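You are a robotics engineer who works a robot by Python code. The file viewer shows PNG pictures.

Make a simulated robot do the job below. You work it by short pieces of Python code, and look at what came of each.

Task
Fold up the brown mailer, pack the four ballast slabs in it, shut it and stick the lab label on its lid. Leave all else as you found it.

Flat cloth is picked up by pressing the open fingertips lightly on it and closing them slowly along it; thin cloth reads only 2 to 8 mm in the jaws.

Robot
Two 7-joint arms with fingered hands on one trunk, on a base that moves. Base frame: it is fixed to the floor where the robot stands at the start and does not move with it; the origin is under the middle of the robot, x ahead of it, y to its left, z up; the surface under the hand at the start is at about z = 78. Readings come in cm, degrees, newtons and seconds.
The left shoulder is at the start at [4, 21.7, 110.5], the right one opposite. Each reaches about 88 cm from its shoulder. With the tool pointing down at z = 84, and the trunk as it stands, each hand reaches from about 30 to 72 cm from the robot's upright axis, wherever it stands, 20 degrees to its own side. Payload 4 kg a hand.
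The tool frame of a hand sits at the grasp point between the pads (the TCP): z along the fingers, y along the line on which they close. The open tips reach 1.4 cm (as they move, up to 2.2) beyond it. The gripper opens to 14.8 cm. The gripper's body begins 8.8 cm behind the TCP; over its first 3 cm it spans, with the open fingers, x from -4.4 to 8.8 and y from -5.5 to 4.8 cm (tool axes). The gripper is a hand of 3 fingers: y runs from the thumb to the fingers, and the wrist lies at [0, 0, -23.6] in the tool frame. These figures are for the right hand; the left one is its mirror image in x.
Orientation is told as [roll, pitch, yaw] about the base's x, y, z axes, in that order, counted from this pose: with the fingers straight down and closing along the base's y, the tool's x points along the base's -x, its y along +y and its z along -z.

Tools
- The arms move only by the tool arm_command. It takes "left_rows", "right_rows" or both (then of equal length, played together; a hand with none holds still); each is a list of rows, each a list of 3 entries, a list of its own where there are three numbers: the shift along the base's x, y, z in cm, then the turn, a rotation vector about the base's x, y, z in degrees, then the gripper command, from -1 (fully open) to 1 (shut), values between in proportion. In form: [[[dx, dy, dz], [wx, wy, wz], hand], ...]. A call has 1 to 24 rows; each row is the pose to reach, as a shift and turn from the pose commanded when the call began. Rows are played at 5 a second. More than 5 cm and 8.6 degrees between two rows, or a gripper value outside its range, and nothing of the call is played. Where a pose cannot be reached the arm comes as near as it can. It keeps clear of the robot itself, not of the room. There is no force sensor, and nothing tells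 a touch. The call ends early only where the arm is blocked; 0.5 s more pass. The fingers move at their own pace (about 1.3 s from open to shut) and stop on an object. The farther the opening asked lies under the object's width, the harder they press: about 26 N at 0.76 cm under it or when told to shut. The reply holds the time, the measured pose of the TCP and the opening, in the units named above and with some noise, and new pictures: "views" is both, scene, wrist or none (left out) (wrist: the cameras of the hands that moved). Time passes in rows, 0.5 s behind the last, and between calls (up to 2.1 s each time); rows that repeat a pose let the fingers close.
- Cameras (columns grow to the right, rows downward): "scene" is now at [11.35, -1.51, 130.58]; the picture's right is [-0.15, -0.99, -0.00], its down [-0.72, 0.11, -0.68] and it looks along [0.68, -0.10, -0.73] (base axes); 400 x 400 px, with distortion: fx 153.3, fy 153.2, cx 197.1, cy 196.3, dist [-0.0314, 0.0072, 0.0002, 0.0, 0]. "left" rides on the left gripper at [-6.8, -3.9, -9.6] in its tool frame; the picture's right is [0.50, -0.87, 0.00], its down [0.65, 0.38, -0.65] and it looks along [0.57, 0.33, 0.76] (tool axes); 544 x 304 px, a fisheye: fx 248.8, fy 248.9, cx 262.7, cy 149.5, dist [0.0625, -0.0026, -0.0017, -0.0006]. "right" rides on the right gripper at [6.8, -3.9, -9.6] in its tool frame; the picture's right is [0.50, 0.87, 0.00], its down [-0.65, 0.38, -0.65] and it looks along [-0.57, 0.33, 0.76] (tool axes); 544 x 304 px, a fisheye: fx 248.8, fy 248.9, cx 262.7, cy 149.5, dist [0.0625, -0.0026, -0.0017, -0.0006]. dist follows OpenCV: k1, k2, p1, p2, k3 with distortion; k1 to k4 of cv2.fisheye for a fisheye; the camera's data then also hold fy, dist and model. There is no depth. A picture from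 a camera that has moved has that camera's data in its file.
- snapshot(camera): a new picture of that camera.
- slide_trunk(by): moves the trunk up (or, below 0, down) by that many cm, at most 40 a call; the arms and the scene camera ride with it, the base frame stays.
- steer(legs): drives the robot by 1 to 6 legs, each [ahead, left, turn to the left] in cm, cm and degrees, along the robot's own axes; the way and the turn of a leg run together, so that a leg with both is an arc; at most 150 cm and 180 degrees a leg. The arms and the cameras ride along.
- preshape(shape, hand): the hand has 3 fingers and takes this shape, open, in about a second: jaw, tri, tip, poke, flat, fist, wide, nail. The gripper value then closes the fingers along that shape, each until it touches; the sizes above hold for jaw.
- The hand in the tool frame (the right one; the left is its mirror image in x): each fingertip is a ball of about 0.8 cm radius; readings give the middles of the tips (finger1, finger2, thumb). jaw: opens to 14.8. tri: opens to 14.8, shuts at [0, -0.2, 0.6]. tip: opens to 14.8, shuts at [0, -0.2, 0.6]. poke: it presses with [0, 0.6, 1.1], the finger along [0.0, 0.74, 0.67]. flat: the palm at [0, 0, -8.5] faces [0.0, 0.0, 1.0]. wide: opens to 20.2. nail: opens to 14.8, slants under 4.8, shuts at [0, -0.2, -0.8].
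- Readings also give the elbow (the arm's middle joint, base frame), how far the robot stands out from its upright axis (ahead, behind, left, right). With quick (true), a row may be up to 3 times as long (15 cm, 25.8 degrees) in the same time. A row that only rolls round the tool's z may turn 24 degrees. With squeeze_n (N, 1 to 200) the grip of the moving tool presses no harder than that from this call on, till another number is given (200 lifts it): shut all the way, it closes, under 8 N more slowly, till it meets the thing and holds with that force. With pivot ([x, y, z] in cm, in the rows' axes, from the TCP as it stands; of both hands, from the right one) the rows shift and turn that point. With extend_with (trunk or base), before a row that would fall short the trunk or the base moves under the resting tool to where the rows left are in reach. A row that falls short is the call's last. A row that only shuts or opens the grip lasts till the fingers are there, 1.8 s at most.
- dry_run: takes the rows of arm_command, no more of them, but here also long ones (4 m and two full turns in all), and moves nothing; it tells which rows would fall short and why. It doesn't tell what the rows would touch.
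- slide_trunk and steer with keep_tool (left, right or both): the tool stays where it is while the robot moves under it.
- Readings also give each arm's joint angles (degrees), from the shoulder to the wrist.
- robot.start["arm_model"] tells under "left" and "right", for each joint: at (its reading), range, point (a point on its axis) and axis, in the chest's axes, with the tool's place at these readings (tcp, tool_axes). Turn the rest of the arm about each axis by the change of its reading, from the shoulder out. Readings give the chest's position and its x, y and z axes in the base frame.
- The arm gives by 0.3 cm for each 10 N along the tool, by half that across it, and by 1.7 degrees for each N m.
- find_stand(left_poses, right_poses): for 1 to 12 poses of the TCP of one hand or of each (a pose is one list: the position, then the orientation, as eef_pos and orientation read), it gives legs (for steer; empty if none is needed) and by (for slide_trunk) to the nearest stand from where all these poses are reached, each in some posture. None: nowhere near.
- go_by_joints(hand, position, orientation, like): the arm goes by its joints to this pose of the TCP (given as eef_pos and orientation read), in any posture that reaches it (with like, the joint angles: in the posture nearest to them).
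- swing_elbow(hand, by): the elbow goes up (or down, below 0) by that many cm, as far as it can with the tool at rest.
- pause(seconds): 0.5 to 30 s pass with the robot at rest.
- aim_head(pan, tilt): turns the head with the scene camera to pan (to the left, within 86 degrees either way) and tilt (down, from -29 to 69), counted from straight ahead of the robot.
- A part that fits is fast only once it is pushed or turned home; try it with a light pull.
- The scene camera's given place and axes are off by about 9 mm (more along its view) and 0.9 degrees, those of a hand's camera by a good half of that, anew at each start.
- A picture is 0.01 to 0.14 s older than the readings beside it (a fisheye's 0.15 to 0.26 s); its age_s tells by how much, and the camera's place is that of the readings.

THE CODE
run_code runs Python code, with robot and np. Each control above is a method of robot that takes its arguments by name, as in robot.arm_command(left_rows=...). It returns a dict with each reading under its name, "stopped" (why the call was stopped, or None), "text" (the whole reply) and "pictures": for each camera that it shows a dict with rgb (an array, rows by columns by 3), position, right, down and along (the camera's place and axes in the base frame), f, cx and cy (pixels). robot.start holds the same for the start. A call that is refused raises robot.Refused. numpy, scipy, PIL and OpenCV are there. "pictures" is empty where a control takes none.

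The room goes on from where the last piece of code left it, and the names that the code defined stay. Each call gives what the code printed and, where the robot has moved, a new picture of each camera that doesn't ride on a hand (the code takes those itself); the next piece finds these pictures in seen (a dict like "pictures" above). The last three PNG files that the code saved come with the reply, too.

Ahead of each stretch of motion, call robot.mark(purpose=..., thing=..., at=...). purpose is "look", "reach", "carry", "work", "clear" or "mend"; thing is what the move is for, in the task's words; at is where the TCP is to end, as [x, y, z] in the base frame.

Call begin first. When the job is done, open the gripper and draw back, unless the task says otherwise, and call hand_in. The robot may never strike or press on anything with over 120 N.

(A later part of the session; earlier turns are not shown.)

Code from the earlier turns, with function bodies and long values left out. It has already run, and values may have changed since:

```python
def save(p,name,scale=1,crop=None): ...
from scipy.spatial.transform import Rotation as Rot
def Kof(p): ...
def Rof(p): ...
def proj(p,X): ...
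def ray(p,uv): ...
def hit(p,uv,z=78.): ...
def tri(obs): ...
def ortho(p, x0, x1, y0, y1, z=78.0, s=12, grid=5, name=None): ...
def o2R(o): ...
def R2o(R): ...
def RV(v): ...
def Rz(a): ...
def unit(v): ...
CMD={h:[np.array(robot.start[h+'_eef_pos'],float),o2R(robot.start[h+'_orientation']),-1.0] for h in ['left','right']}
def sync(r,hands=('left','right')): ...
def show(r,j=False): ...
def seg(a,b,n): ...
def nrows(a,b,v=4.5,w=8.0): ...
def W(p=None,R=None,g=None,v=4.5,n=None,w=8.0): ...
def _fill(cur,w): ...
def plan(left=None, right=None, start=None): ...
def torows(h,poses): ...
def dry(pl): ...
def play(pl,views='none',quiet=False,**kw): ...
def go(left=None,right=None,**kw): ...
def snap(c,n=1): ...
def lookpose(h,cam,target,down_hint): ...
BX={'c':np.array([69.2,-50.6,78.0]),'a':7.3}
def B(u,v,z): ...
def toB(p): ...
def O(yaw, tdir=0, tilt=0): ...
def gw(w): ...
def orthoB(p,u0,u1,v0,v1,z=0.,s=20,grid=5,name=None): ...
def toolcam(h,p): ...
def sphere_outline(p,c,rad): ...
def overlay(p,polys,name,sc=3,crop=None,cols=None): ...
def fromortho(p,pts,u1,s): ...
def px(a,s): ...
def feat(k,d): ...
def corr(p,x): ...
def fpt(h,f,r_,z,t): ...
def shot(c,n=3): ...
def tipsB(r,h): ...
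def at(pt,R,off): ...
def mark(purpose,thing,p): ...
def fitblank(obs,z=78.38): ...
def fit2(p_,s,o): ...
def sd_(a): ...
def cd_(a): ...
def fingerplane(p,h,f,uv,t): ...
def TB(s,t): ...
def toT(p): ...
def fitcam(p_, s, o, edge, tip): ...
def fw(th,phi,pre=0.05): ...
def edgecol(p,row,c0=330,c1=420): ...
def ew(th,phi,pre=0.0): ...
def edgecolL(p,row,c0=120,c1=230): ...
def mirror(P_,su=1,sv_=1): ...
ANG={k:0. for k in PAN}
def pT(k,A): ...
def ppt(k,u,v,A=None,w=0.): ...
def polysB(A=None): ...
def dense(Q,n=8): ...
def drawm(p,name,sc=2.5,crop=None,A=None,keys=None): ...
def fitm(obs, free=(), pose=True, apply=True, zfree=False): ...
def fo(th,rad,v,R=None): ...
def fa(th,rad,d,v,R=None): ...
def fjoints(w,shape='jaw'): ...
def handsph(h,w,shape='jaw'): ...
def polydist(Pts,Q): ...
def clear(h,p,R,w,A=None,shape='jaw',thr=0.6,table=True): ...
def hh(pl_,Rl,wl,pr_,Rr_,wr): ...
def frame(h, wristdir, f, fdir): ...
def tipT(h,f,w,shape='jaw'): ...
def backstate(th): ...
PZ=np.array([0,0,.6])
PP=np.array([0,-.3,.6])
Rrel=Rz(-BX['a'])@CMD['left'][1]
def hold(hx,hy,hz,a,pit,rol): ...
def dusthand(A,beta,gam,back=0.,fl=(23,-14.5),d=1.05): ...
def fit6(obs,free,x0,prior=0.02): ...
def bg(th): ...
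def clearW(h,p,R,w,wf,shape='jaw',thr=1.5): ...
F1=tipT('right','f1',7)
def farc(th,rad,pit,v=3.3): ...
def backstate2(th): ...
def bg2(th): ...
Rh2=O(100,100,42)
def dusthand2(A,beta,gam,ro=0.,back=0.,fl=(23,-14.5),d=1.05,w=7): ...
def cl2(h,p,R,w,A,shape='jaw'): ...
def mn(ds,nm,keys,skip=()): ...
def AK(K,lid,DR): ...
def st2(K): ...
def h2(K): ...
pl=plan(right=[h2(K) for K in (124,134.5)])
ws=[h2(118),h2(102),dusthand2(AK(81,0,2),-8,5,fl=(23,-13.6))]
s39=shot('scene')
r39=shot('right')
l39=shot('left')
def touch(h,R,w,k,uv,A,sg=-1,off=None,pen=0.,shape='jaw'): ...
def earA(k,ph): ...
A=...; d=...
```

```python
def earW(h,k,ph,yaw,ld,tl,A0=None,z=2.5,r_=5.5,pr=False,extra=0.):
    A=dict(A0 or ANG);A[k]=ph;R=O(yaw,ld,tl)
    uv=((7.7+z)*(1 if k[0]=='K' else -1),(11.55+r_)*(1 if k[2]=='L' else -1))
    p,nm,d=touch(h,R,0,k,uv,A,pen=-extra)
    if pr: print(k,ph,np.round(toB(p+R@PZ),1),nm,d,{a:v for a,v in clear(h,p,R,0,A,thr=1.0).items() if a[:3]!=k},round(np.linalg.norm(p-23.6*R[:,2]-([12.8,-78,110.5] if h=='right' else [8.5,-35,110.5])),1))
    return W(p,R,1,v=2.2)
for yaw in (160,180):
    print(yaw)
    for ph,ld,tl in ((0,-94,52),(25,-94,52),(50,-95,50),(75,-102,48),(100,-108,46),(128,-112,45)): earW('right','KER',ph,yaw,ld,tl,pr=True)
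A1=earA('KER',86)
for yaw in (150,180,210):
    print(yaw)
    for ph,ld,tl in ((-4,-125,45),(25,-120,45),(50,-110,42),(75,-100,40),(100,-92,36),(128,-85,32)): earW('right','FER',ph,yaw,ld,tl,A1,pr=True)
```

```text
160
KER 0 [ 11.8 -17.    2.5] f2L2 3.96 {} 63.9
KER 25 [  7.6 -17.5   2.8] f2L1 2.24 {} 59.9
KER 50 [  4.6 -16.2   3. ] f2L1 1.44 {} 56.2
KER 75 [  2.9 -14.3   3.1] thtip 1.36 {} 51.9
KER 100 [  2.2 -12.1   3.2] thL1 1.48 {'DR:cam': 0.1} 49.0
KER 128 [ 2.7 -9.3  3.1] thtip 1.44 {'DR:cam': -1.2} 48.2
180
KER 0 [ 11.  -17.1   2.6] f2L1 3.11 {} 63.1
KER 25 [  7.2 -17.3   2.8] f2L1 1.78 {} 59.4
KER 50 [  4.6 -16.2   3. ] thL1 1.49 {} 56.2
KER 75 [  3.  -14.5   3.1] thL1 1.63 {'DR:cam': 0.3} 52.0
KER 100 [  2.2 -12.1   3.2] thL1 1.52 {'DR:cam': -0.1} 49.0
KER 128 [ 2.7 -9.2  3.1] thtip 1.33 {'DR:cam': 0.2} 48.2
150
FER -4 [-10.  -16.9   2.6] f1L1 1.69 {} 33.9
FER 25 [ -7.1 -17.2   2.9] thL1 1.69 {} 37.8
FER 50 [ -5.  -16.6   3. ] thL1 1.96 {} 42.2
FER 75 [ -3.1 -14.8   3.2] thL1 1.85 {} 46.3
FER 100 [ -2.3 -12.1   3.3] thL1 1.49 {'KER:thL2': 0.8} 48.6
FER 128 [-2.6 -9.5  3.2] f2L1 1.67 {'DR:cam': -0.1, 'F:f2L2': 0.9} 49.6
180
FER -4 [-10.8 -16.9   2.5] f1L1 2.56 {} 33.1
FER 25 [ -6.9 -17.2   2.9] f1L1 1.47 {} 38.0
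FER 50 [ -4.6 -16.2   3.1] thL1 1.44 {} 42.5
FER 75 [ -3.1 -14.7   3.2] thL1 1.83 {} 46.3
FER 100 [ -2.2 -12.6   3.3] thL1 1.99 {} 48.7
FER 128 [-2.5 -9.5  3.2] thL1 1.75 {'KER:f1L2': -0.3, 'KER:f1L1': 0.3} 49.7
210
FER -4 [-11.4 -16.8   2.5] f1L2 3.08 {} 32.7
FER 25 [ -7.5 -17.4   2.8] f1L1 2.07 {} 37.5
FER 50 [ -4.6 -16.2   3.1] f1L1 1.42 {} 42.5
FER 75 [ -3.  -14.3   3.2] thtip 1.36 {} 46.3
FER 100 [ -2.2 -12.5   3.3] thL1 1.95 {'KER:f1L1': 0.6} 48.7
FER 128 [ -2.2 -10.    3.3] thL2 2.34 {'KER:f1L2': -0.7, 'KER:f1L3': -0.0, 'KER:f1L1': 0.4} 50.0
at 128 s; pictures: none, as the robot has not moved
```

```python
def chk(pl,A=None,thr=0.6,skip=(),shape='jaw'):
    n=len(next(iter(pl.values())))
    for i in range(n):
        s=''
        cur={h:(pl[h][i] if h in pl else CMD[h]) for h in ('left','right')}
        for h in pl:
            p,R,g=pl[h][i];c={k:v for k,v in clear(h,p,R,(1-g)*7.4,A,thr=thr,shape=shape).items() if not any(k.startswith(x) for x in skip)}
            if c: s+=f' {h} {np.round(toB(p),1)} {c}'
        x=hh(cur['left'][0],cur['left'][1],(1-cur['left'][2])*7.4,cur['right'][0],cur['right'][1],(1-cur['right'][2])*7.4)
        if x[0]<2: s+=f' HH{x}'
        if s: print(i,s)
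wb=dusthand2(AK(84,0,2),-8,5,fl=(23,-13.6),back=9.5);wb['v']=4
chk(plan(right=wb))
ANG.update(F=86,K=86.5)
Rp_=Rz(BX['a'])@RV([0,5,0])@Rrel
pin=lambda dz,g,**k: W(at((-7.7-0.45,4.5,6.3+dz),Rp_,PP),Rp_,g,**k)
KE=[earW('right','KER',ph,yaw,ld,tl,pr=True) for ph,yaw,ld,tl in ((0,180,-94,52),(22,180,-94,52),(44,180,-96,52),(66,182,-102,52),(88,185,-108,51),(108,188,-113,50),(128,190,-118,49))]
pre=W(KE[0]['p']+Rz(BX['a'])@[1.2,-0.8,0.3],KE[0]['R'],1,v=3)
pre0=W(KE[0]['p']+Rz(BX['a'])@[1.2,-6,4],KE[0]['R'],1)
st={'left':CMD['left'],'right':[wb['p'],wb['R'],-1]}
Lw=[W(at((-2,17,8),Rh2,PZ),Rh2,1),pin(5.5,gw(4)),pin(0,gw(4),v=2.5)]
pl=plan(left=Lw,right=[W(g=0.3),pre0,pre],start=st);chk(pl)
```

```text
KER 0 [ 11.  -17.    2.6] f2L1 3.11 {} 63.0
KER 22 [  7.5 -17.3   2.8] f2L1 1.87 {} 59.8
KER 44 [  5.1 -16.5   3. ] thL1 1.45 {} 56.6
KER 66 [  3.5 -15.2   3.1] thL1 1.56 {} 52.9
KER 88 [  2.4 -13.2   3.1] thL1 1.48 {'DR:cam': 0.5} 49.6
KER 108 [  2.2 -11.2   3.1] thtip 1.39 {} 47.6
KER 128 [ 2.8 -9.1  3.1] thtip 1.23 {} 46.5
5  left [-6.4  8.9 11. ] {'F:f1tip': 0.5}
at 128 s; pictures: none, as the robot has not moved
```

```python
mark('clear','brown mailer: lid flap',wb['p']);go(right=wb,quiet=True)
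r=robot.preshape(shape='jaw',hand='right');CMD['right'][2]=-1;print(r['right_grip_width'],r['stopped'])
Lw=[W(at((-2.5,16,10),Rh2,PZ),Rh2,1),pin(5.5,gw(4.5)),pin(0,gw(4.5),v=2.5)]
pl=plan(left=Lw,right=[W(g=0.0),pre0,pre]);chk(pl);d=dry(pl)
if 'every row' in d['text']:
    mark('reach','brown mailer: front wall to hold, back right ear',pre['p'])
    r=play(pl)
    s40=shot('scene');r40=shot('right');l40=shot('left')
    drawm(s40,'c.png',5,(90,110,290,250));drawm(r40,'a.png',2.5);drawm(l40,'b.png',2.5)
    print(tipsB(r,'right'),tipsB(r,'left'))
```

```text
14.17 None
12 rows; every row is in reach
left fingertips at the last pose, as now bent (base frame): [[52.8, -47.9, 84.2], [53.0, -48.8, 84.4], [53.8, -48.2, 84.4]]
right fingertips at the last pose, as now bent (base frame): [[82.1, -71.1, 78.2], [68.1, -71.4, 77.4], [74.5, -63.7, 87.3]]
t 134.1 stopped None
  left [ 53.41 -47.99  84.78] [-6.3, 13.7, 92.6] w 4.54 err [ 0.21 -0.02 -0.07] 0.3 ('J', [92.2, 28.9, -98.2, 110.6, -117.7, 80.4, 57.4], 'elb', [40.3, -16.53, 111.58])
  right [ 74.79 -69.24  81.2 ] [-51.5, 3.0, -178.9] w 0.01 err [-0.11  0.69 -0.07] 0.5 ('J', [67.9, 25.7, -52.9, 32.3, -101.0, 97.7, -121.4], 'elb', [46.34, -88.71, 99.43])
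[[ 12.58 -17.28   2.69]
 [ 11.57 -17.28   2.58]
 [ 12.14 -16.93   3.35]] [[-9.73  7.04  5.41]
 [-9.7   1.78  6.68]
 [-5.23  4.57  6.47]]
at 134 s; pictures: scene, c.png, a.png, b.png
```

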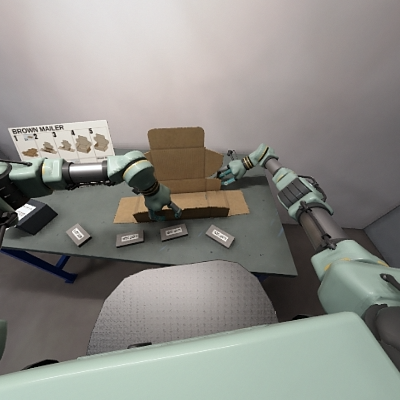

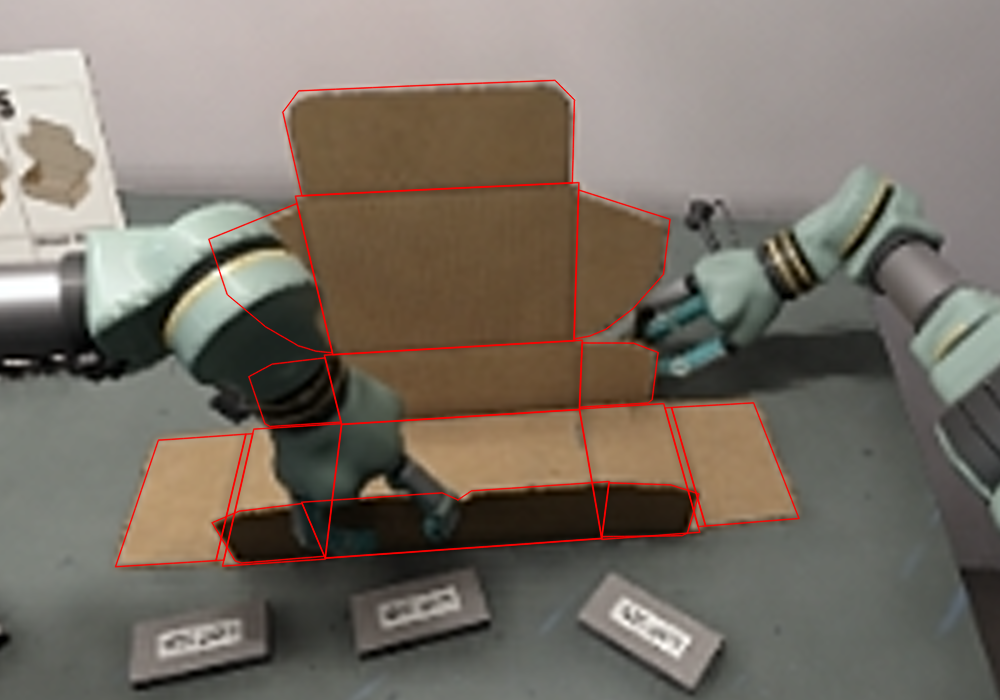

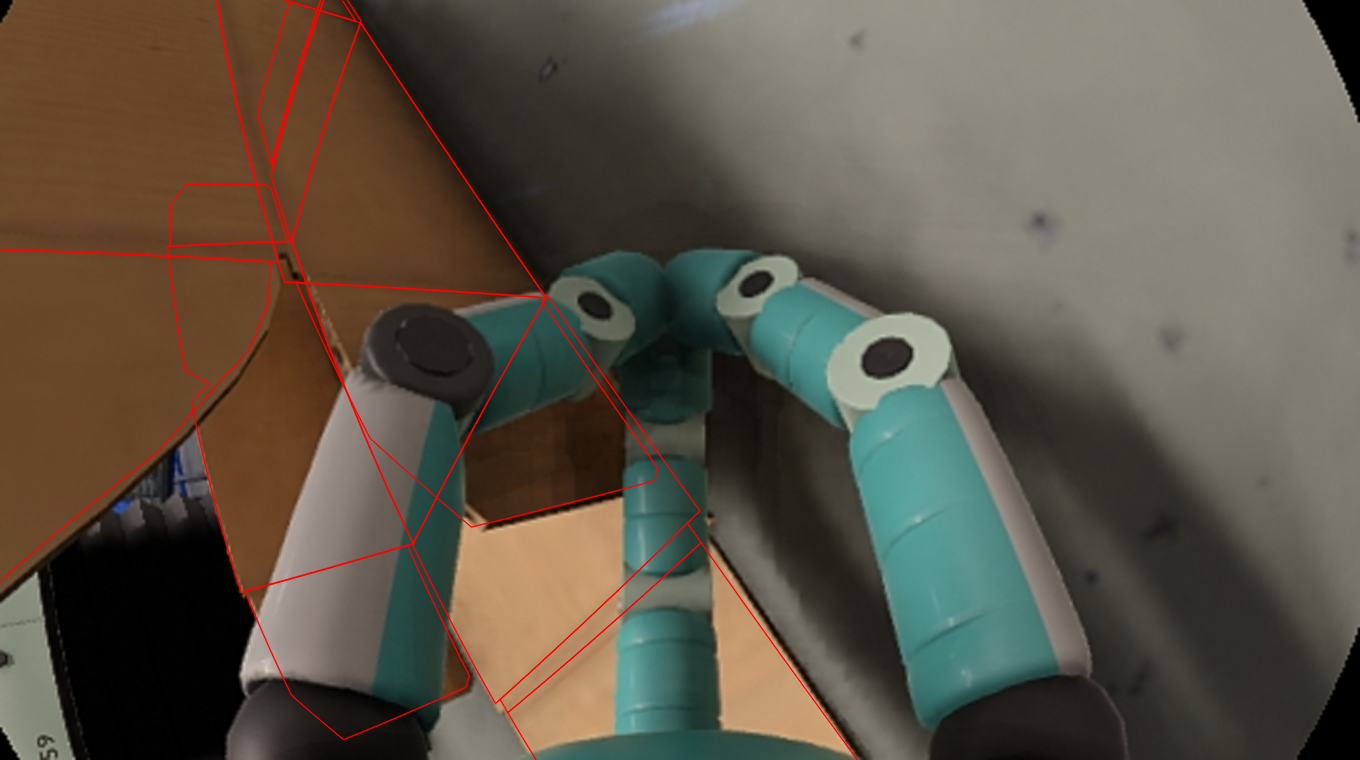

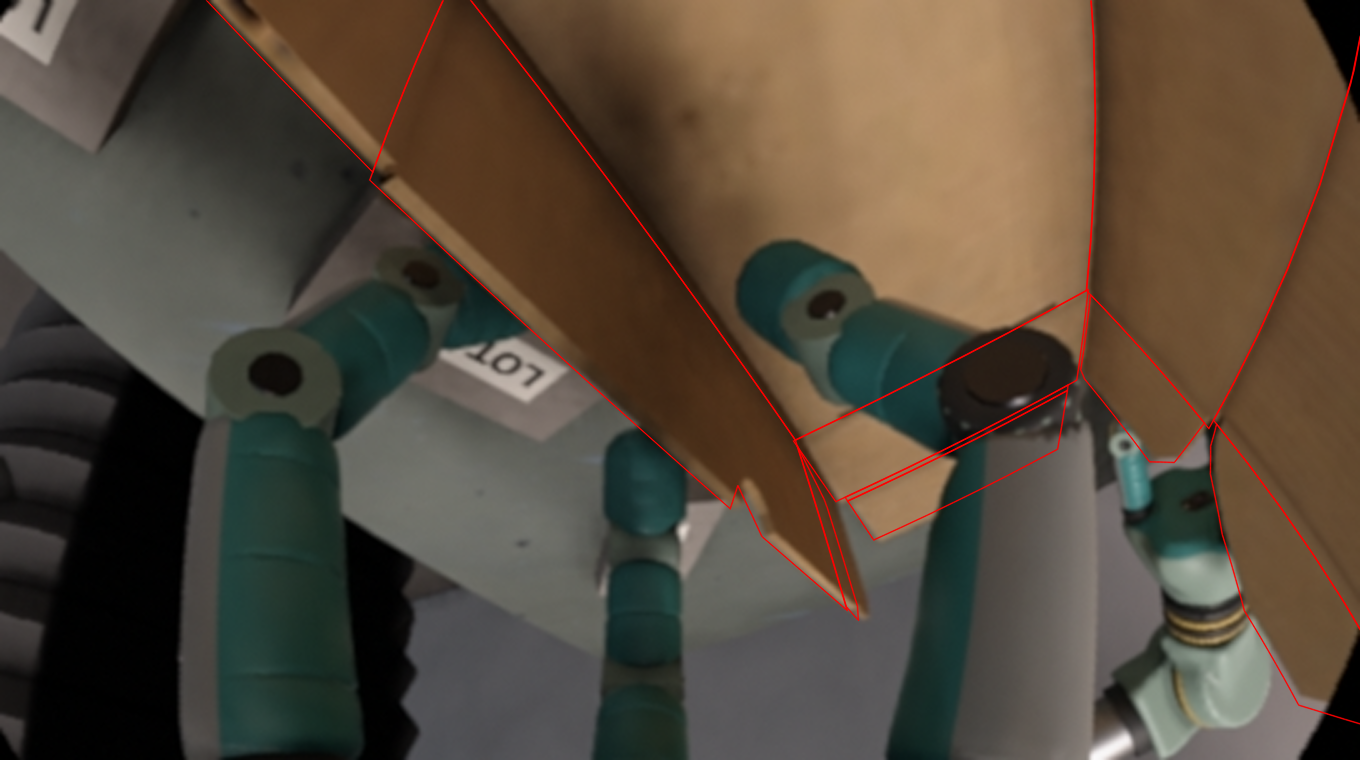

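```python
mark('reach','brown mailer: front wall, to hold the box',pin(-0.45,1)['p'])
go(left=[pin(0,1,n=1),pin(0,1,n=1),pin(-0.45,1,n=1)],quiet=True)
pl=plan(right=KE);d=dry(pl)
if 'every row' in d['text']:
    mark('work','brown mailer: back right ear',KE[-1]['p'])
    r=play(pl)
    s41=shot('scene');r41=shot('right');l41=shot('left');A=earA('KER',128)
    drawm(s41,'c.png',5,(90,110,290,250),A=A);drawm(r41,'a.png',2.5,A=A);drawm(l41,'b.png',2.5,A=A)
    print(tipsB(r,'right'),tipsB(r,'left'))
```

```text
10 rows; every row is in reach
right fingertips at the last pose, as now bent (base frame): [[65.6, -60.6, 81.2], [64.8, -60.7, 80.8], [64.9, -60.1, 81.5]]
t 139.4 stopped None
  left [ 53.35 -47.81  84.48] [-6.2, 13.6, 92.9] w 0.57 err [0.15 0.16 0.08] 0.5 ('J', [91.9, 28.9, -98.4, 110.5, -118.0, 80.3, 57.7], 'elb', [40.62, -16.55, 111.16])
  right [ 64.76 -61.1   81.59] [-42.6, 27.3, -178.7] w 0.01 err [-0.17  0.5   0.09] 0.6 ('J', [46.3, 38.9, -47.7, 101.6, -127.6, 67.9, -71.4], 'elb', [37.69, -96.73, 91.38])
[[ 3.13 -8.87  3.31]
 [ 2.26 -8.79  2.8 ]
 [ 2.48 -8.31  3.66]] [[-8.97  5.29  5.95]
 [-8.81  4.31  6.16]
 [-7.51  4.72  6.15]]
at 139 s; pictures: scene, c.png, a.png, b.png
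```

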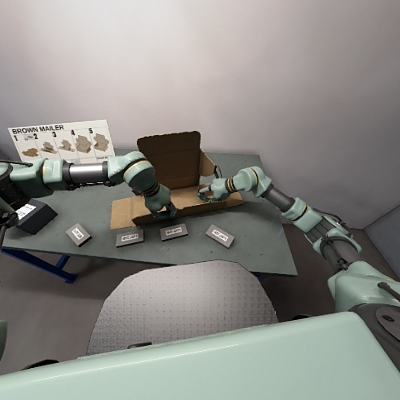

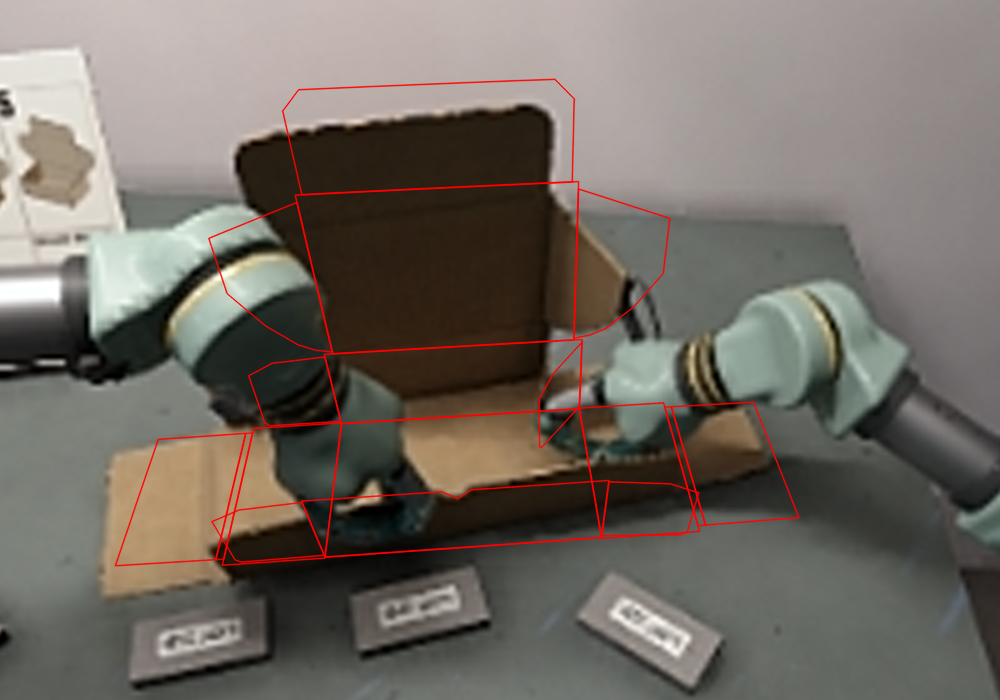

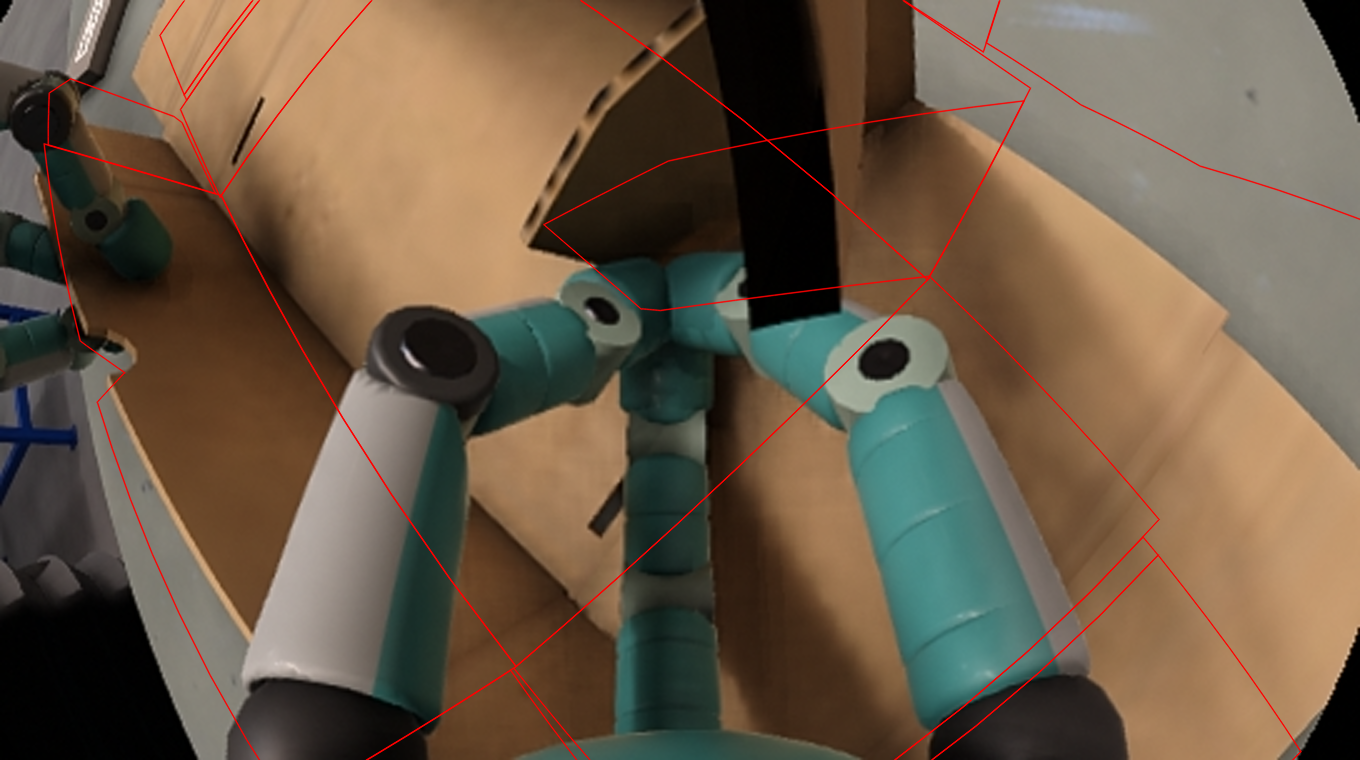

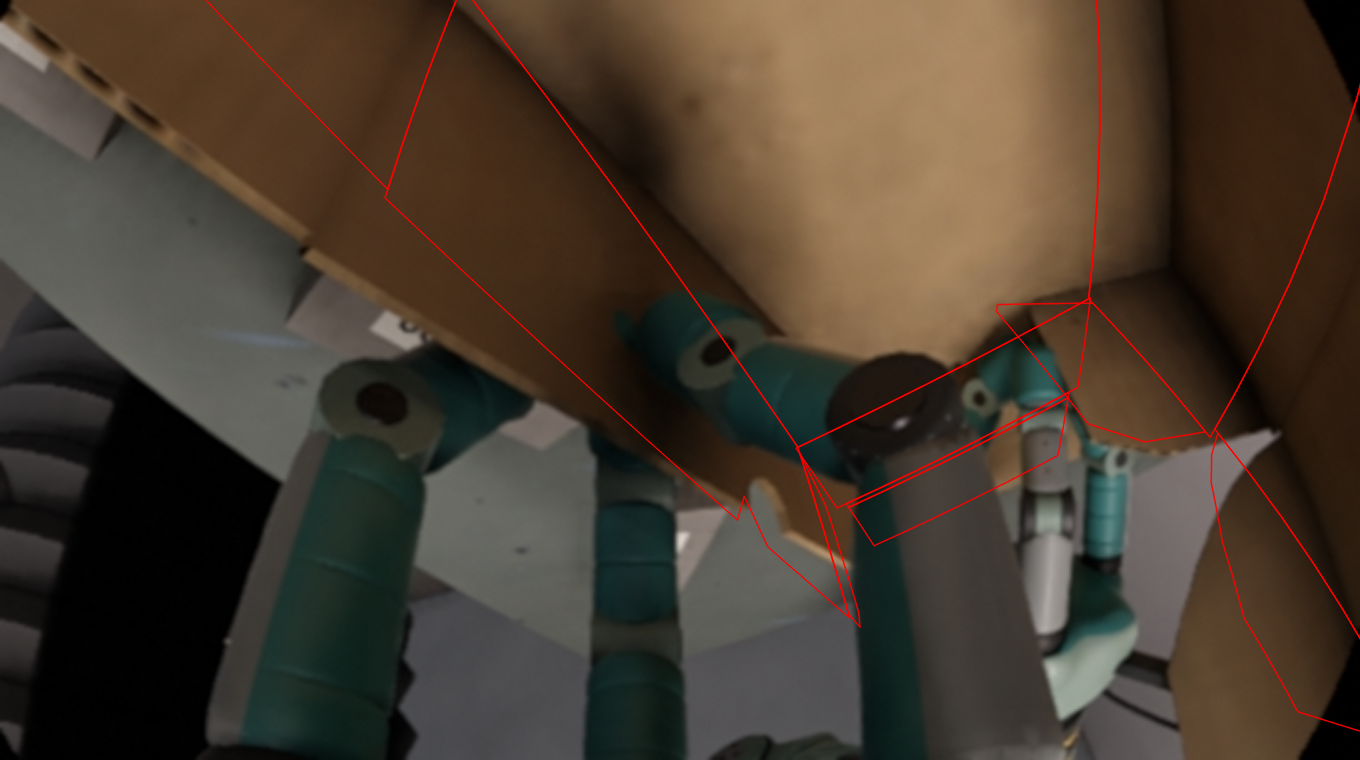

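```python
ANG.update(KER=100,lid=10,DR=50)
BX['a']=12.
fitm([(r41,2.5,[('base',7.8,-11.55,(916,102)),('SR',7.8,-19.95,(1227,315)),('base',-5.64,-11.18,(596,530)),('base',-5.64,11.18,(234,162)),('base',-2.45,11.18,(262,98)),('KER',14.2,-18.7,(528,243)),('IL',-7.13,28.85,(133,76))]),
(l41,2.5,[('F',-15.97,11.55,(306,251)),('base',7.7,-11.55,(1172,266)),('KER',8.2,-18.6,(1030,293)),('K',16.1,-11.2,(1277,434))]),
(s41,5,[('IL',-7.13,28.85,(102,597)),('IL',7.13,28.85,(110,455)),('IR',-7.13,-28.85,(770,462)),('tuck',38.9,8.9,(248,141)),('tuck',38.9,-8.9,(535,104)),('DR',28,-18.2,(625,280))],(90,110))],['F','K','lid','DR','KER'])
drawm(s41,'c.png',8,(130,110,270,230));drawm(r41,'a.png',2.5);save(l41,'b.png',6,(380,90,544,304))
```

```text
pose [ 62.74 -50.18] 11.06 {'F': 92.9, 'K': 100.6, 'lid': -0.4, 'DR': 51.9, 'KER': 112.9} dz [0.37 2.1  0.69] res [ -6.2   8.1 -21.7  -0.5  -6.2  -1.9  -2.7  -1.2   1.2  -0.6   9.4  -0.9  -2.8  -2.1   1.6   1.   -1.4  -2.5  -0.7   0.1  -1.6   0.2  -3.1  -0.6
   1.8   2.3  -0.4   1.6  -1.   -0.3  -2.6   1.6  -0.1  -0.2]
at 139 s; pictures: c.png, a.png, b.png
```

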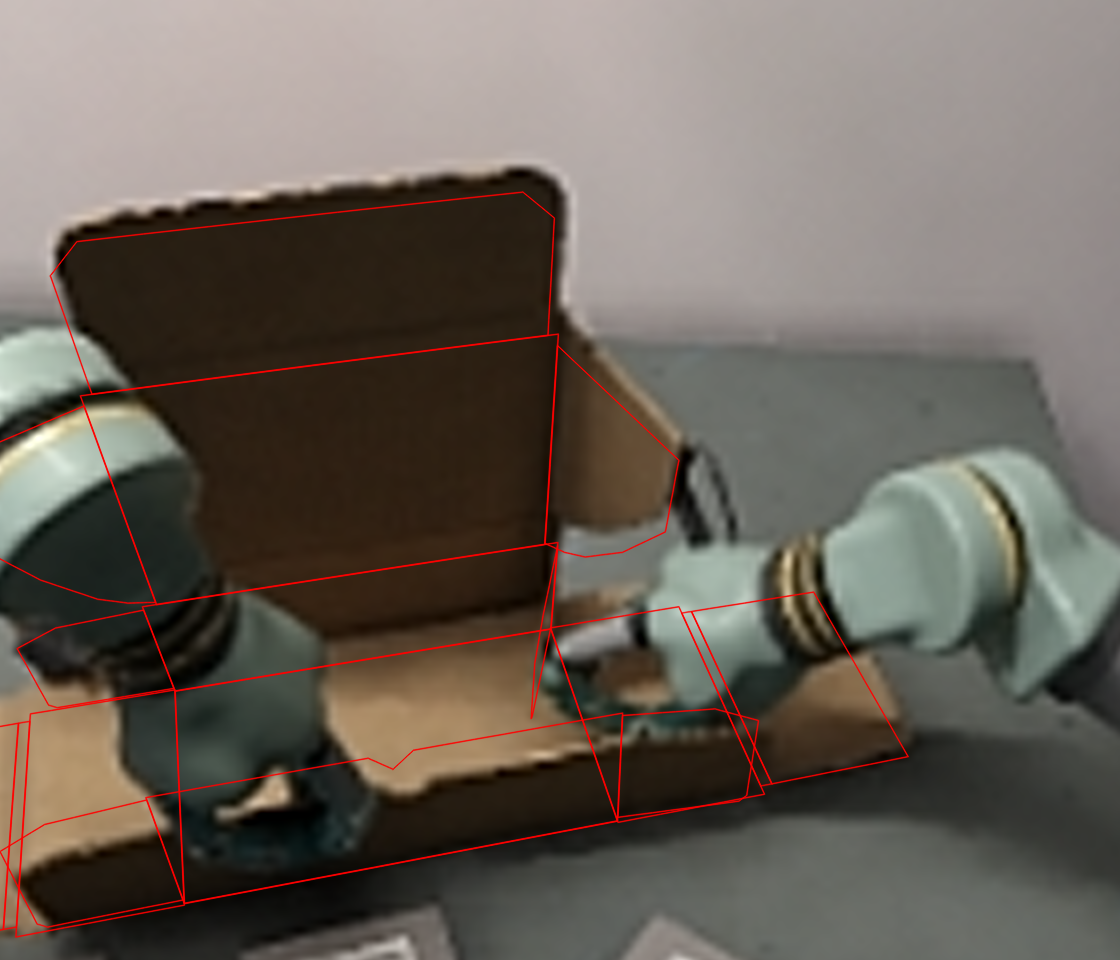

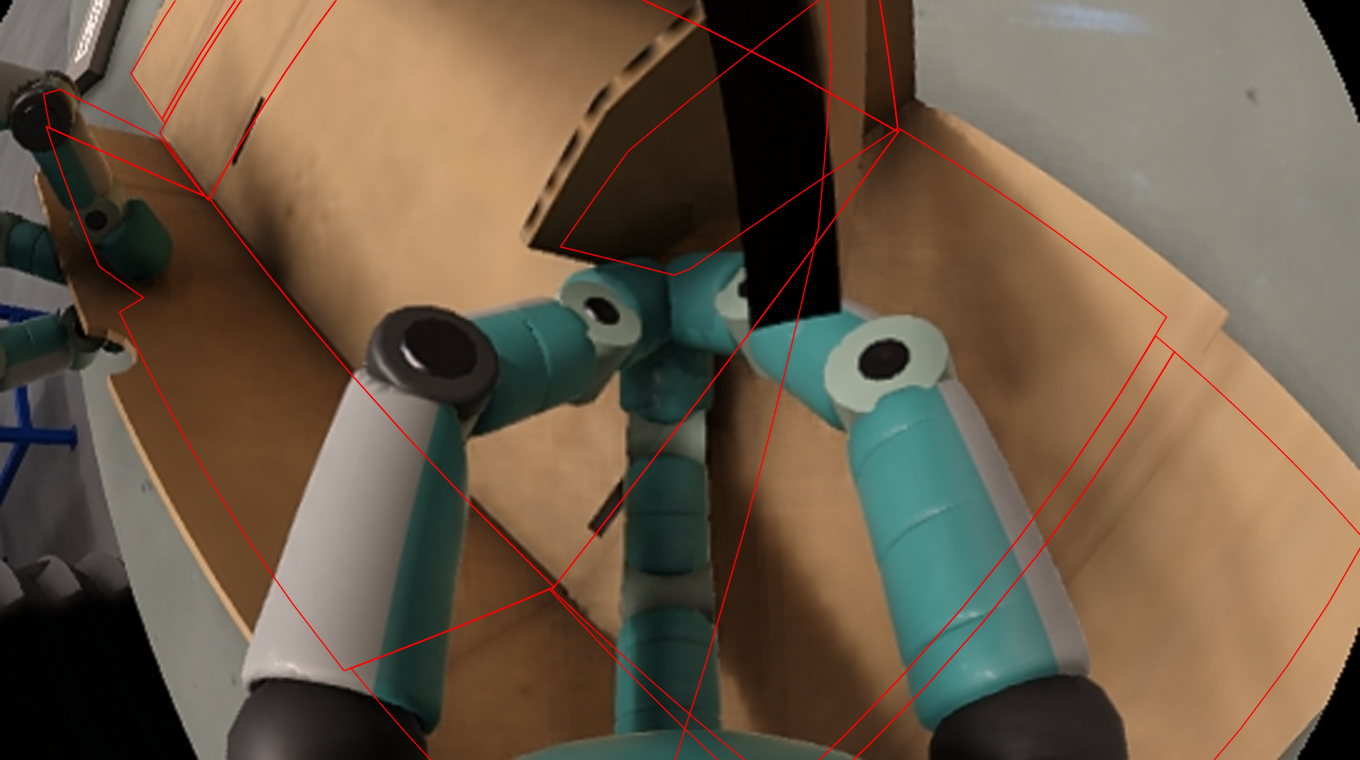

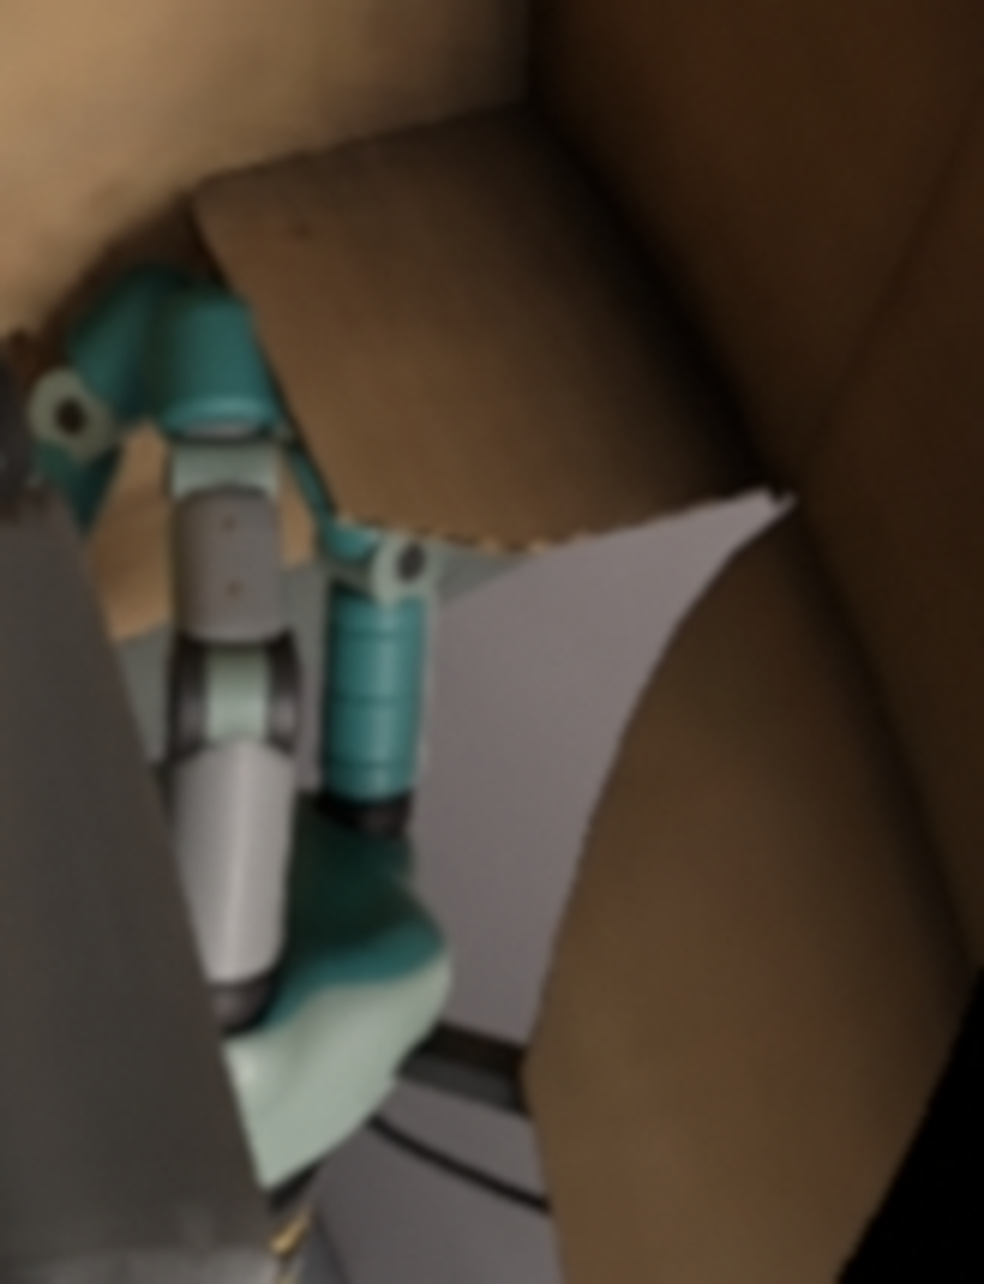

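```python
ANG.update(F=86,K=90,lid=0,DR=50,KER=110)
obs=[(r41,2.5,[('base',7.8,-11.55,(916,102)),('SR',7.8,-19.95,(1227,315)),('base',-5.64,-11.18,(596,530)),('base',-5.64,11.18,(234,162)),('base',-2.45,11.18,(262,98)),('KER',14.2,-18.7,(528,243)),('IL',-7.13,28.85,(133,76)),('F',-14.9,0,(137,357))]),
(l41,2.5,[('F',-15.97,11.55,(306,251)),('base',7.7,-11.55,(1172,266)),('KER',8.2,-18.6,(1030,300)),('K',16.1,-11.2,(1277,434)),('KER',14.2,-18.7,(1089,443)),('DR',22.9,-18.2,(1168,670))]),
(s41,5,[('IL',-7.13,28.85,(552,1197)),('IL',7.13,28.85,(560,1055-50)),('IR',-7.13,-28.85,(1220,1012)),('tuck',38.9,8.9,(698,691)),('tuck',38.9,-8.9,(985,654)),('DR',28,-18.2,(1075,830))])]
obs[2][2][0]=('IL',-7.13,28.85,(552,1147))
q,wf=fit6(obs,['F','K','lid','DR','KER','SR','SL'],[62.5,-50,79,11,-8,0])
for k,u,v in [('base',-7.7,11.55),('base',-7.7,-11.55),('base',7.7,11.55),('base',7.7,-11.55),('IL',-7.13,28.85),('DR',22.9,-18.2),('DR',28,-18.2)]: print(k,u,v,wf(k,u,v))
print('cam',r41['position'])
```

```text
[ 62.82 -50.58  78.96  11.14  -8.46  -0.46] {'F': 89.0, 'K': 90.7, 'lid': 6.3, 'DR': 44.9, 'KER': 110.0, 'SR': 3.9, 'SL': -0.7} [ 0.5 -0.4 -0.1 -1.1  0.6  1.1 -0.4  0.9  0.2 -0.1  0.9 -1.5 -0.1 -0.1 -0.2 -0.4 -0.7 -0.4 -2.8 -0.4 -1.6  3.2 -2.4  1.  -0.2  0.1 -0.4  0.6 -0.1
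  0.4  0.9 -0.3  0.7  0.8  0.4 -0.7  1.7  0.8  3.5 -1.7  0.1  0.   0.1 -0.1 -0.   0.1 -0. ]
base -7.7 11.55 [ 53.06 -40.74  78.21]
base -7.7 -11.55 [ 57.55 -63.4   78.03]
base 7.7 11.55 [ 68.   -37.79  80.48]
base 7.7 -11.55 [ 72.49 -60.45  80.3 ]
IL -7.13 28.85 [ 50.28 -23.65  78.23]
DR 22.9 -18.2 [ 65.28 -66.54  93.69]
DR 28 -18.2 [ 63.95 -66.85  98.6 ]
cam [ 66.   -64.82  93.78]
at 139 s; pictures: none, as the robot has not moved
```

```python
BX['c']=np.array([62.9,-50.7,78.]);BX['a']=10.
ANG.update(F=86,K=86.5,lid=0,DR=18,KER=72)
w1=W(KE[5]['p'],KE[5]['R'],v=2.2);w2=W(KE[4]['p']+[0.8,-0.3,0],KE[4]['R'],v=2.2)
w3=earW('right','KER',66,125,-105,50,pr=True,extra=0.8)
for ph,yaw,ld,tl in ((88,122,-105,50),(108,120,-108,48),(130,120,-110,46)):
    w_=earW('right','KER',ph,yaw,ld,tl,pr=True)
    for DR in (18,35):
        A=earA('KER',ph);A['DR']=DR;ds,nm=cl2('right',w_['p'],w_['R'],0,A);print('   ',DR,mn(ds,nm,['DR','lid']),mn(ds,nm,['table','IR']),mn(ds,nm,['K','FER']))
pl=plan(right=[w1,w2,w3]);d=dry(pl)
for p,R,g in pl['right']: print(np.round(toB(p+R@PZ),1),np.round(toB(p+R@[7.2,-4.1,-10.8]),1))
```

```text
KER 66 [  3.8 -16.    3. ] f2L1 1.65 {} 57.1
KER 88 [  2.4 -13.    3.1] f2tip 1.26 {} 55.0
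    18 (2.6, 'DR:thL2') (1.5, 'table:f1L1') (3.5, 'K:thL1')
    35 (2.3, 'DR:thL2') (1.5, 'table:f1L1') (3.5, 'K:thL1')
KER 108 [  2.2 -11.1   3.1] thtip 1.31 {} 53.4
    18 (2.4, 'DR:thL3') (1.6, 'table:f1L1') (3.0, 'K:thL2')
    35 (1.7, 'DR:thL3') (1.6, 'table:f1L1') (3.0, 'K:thL2')
KER 130 [ 2.6 -9.2  3.1] thL1 1.56 {} 52.8
    18 (2.3, 'DR:thL3') (1.7, 'table:f1L1') (2.4, 'K:thL2')
    35 (1.0, 'DR:body') (1.7, 'table:f1L1') (2.4, 'K:thL2')
11 rows; every row is in reach
right fingertips at the last pose, as now bent (base frame): [[69.6, -65.5, 80.6], [68.9, -65.0, 81.1], [69.9, -65.0, 81.5]]
[ -0.5 -12.7   3.1] [  1.  -18.2  16. ]
[ -0.1 -13.9   3.1] [  1.9 -19.9  15.7]
[  0.2 -15.2   3.1] [  2.8 -21.6  15.4]
[  0.7 -15.3   3.1] [  4.  -22.3  14.9]
[  1.1 -15.4   3.1] [  5.1 -23.   14.3]
[  1.6 -15.5   3.1] [  6.1 -23.8  13.6]
[  2.  -15.6   3.1] [  6.9 -24.6  12.8]
[  2.5 -15.7   3.1] [  7.7 -25.3  11.9]
[  2.9 -15.8   3.1] [  8.3 -26.1  11.1]
[  3.4 -15.9   3. ] [  8.8 -26.8  10.2]
[  3.8 -16.    3. ] [  9.2 -27.5   9.2]
at 139 s; pictures: scene
```

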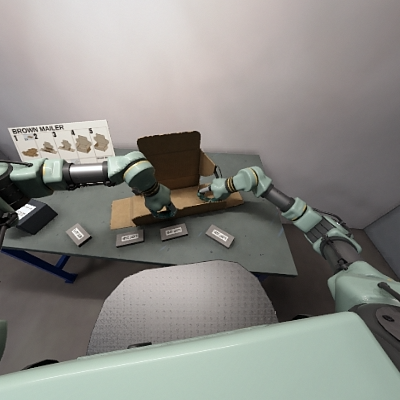

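```python
Rc=CMD['right'][1]
Rm=Rot.from_rotvec(Rot.from_matrix(w3['R']@Rc.T).as_rotvec()*0.3).as_matrix()@Rc
w1=W(at((1.5,-13.0,3.1),Rc,PZ),Rc,v=2.2);w2=W(at((2.9,-15.0,3.1),Rm,PZ),Rm,v=2.2)
pl=plan(right=[w1,w2,w3],left=[W(),W(),W(CMD['left'][0]+[0,0,-0.45])]);d=dry(pl)
if 'every row' in d['text']:
    mark('mend','brown mailer: back right ear',w3['p'])
    r=play(pl)
    s42=shot('scene');r42=shot('right');l42=shot('left')
    drawm(s42,'c.png',5,(90,110,290,250));drawm(r42,'a.png',2.5);drawm(l42,'b.png',2.5)
    print(tipsB(r,'right'),tipsB(r,'left'))
```

```text
11 rows; every row is in reach
left fingertips at the last pose, as now bent (base frame): [[52.7, -47.6, 83.4], [52.8, -48.6, 83.6], [54.1, -48.1, 83.6]]
right fingertips at the last pose, as now bent (base frame): [[69.6, -65.5, 80.6], [68.9, -65.0, 81.1], [69.9, -65.0, 81.5]]
t 143.0 stopped None
  left [ 53.23 -48.16  84.38] [-6.6, 13.8, 92.7] w 0.61 err [ 0.03 -0.19  0.43] 0.2 ('J', [91.7, 28.8, -98.3, 110.6, -118.4, 80.1, 57.8], 'elb', [40.65, -16.76, 111.38])
  right [ 69.5  -65.59  81.35] [-42.1, -29.6, 146.4] w 0.01 err [ 0.08  0.69 -0.08] 0.3 ('J', [54.1, 32.9, -42.4, 68.9, -110.4, 88.8, -47.6], 'elb', [41.53, -93.46, 93.72])
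[[  4.17 -15.73   2.59]
 [  3.58 -15.11   3.07]
 [  4.47 -15.35   3.33]] [[-9.43  4.69  5.77]
 [-9.59  3.76  6.06]
 [-8.25  4.    6.05]]
at 143 s; pictures: scene, c.png, a.png, b.png
```

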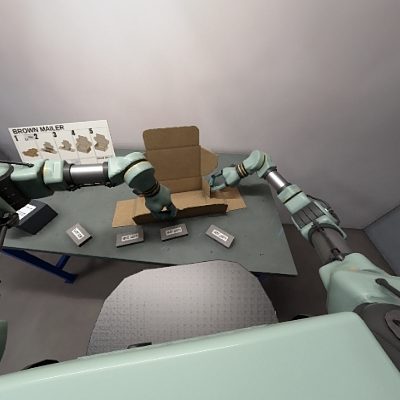

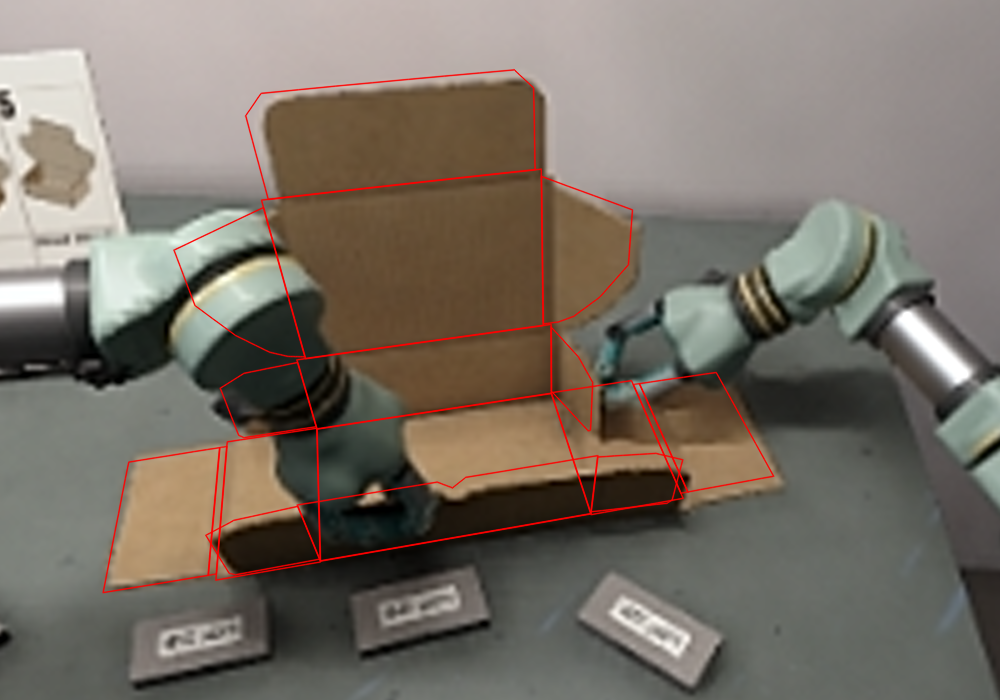

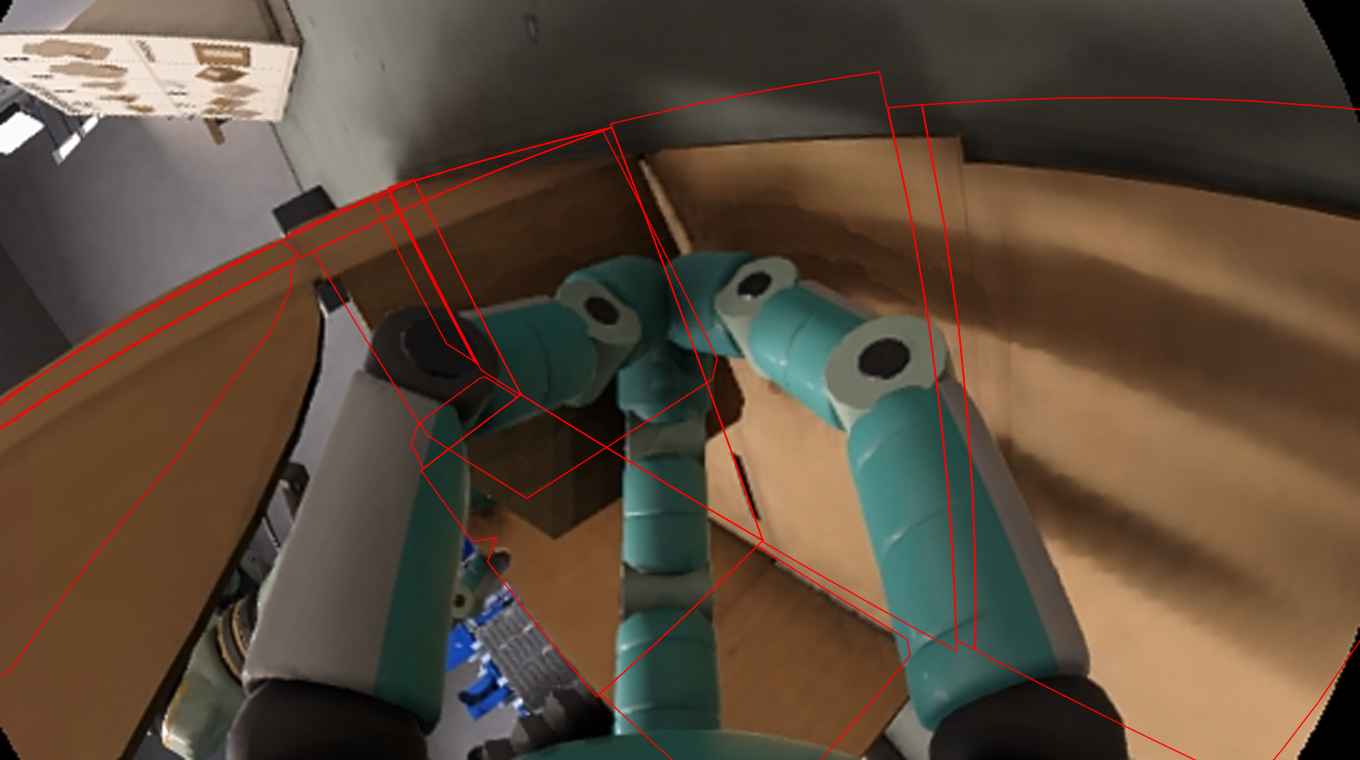

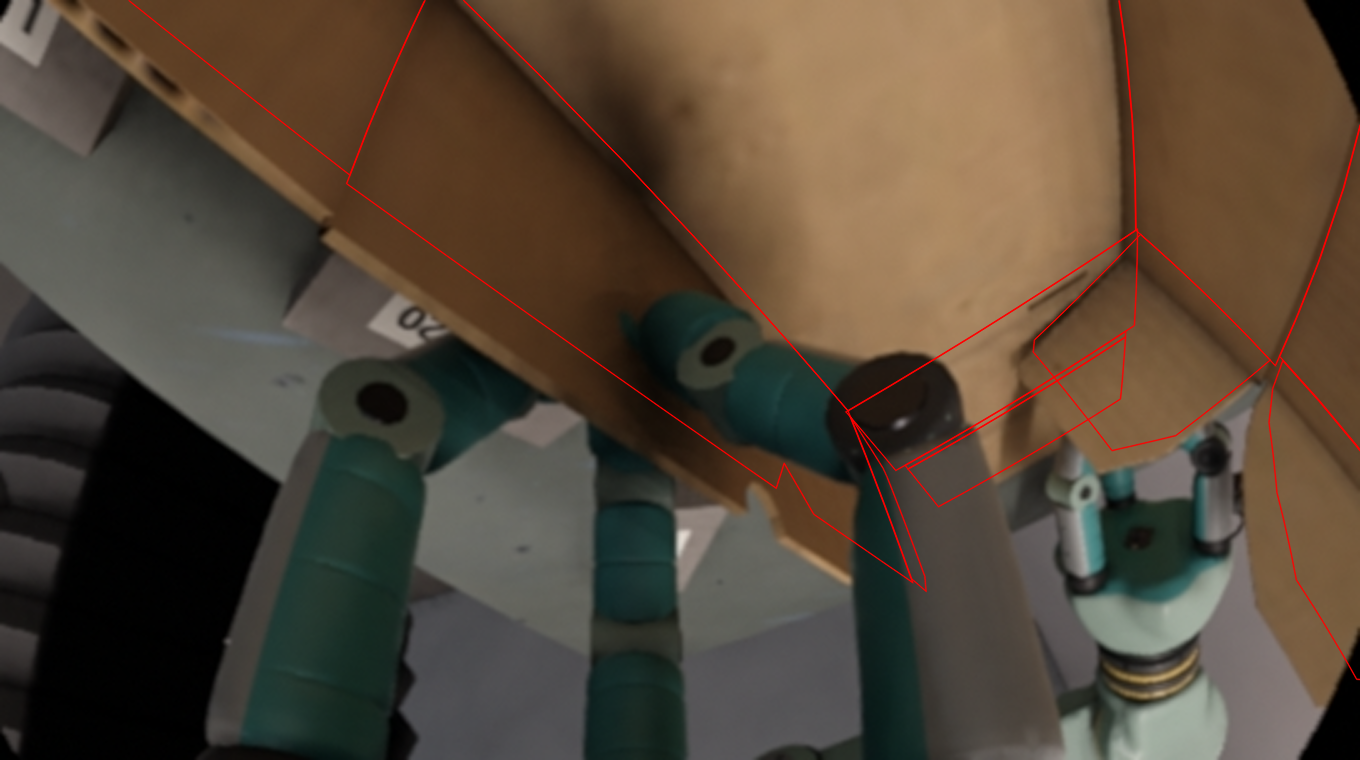

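```python
def off(o,crop,sc): return [(k,u,v,(c[0]+crop[0]*sc,c[1]+crop[1]*sc)) for k,u,v,c in o]
obs=[(r42,2.5,[('base',7.8,-11.55,(641,159)),('SR',7.8,-19.95,(961,136)),('base',-2.45,-11.18,(735,456)),('base',-5.64,-11.18,(757,519)),('KER',14.2,-18.7,(554,538)),('KER',8.2,-18.6,(742,415))]),
(l42,2.5,[('F',-15.97,11.55,(326,228)),('base',7.7,-11.55,(1125,260)),('base',2.45,-11.18,(1030,309)),('base',5.64,-11.18,(1087,272)),('KER',14.2,-18.7,(1099,472)),('DR',22.9,-18.2,(1254,603)),('DR',28,-18.2,(1317,704)),('F',-14.9,0,(752,484))]),
(s42,5,off([('IL',-7.13,28.85,(106,583)),('IL',7.13,28.85,(132,459)),('IR',-7.13,-28.85,(784,489)),('tuck',38.9,8.9,(276,100)),('tuck',38.9,-8.9,(526,80))],(90,110),5))]
q,wf=fit6(obs,['F','K','lid','DR','KER'],[62.5,-51,78,8,0,0])
for k,u,v in [('base',-7.7,11.55),('base',-7.7,-11.55),('base',7.7,11.55),('base',7.7,-11.55)]: print(k,u,v,wf(k,u,v))
```

```text
[ 62.74 -51.53  77.95   7.41   0.29   0.59] {'F': 78.5, 'K': 85.6, 'lid': 3.6, 'DR': 22.1, 'KER': 71.1} [ 1.1 -4.  -3.7  2.6 -0.1 -0.8 -0.7  0.3 -1.5  1.1  0.4 -2.   2.1  0.3 -1.3 -2.1 -0.5 -0.4 -0.2  0.1 -0.3 -1.   2.6  0.1 -0.8  0.3 -2.   0.2  1.3
 -0.1  2.4 -0.9  0.4 -0.5 -0.4 -0.4  0.7 -0.8 -0.2 -0.   0.1  0.1 -0. ]
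base -7.7 11.55 [ 53.62 -41.07  78.17]
base -7.7 -11.55 [ 56.6  -63.98  78.4 ]
base 7.7 11.55 [ 68.89 -39.09  78.09]
base 7.7 -11.55 [ 71.87 -61.99  78.33]
at 143 s; pictures: none, as the robot has not moved
```

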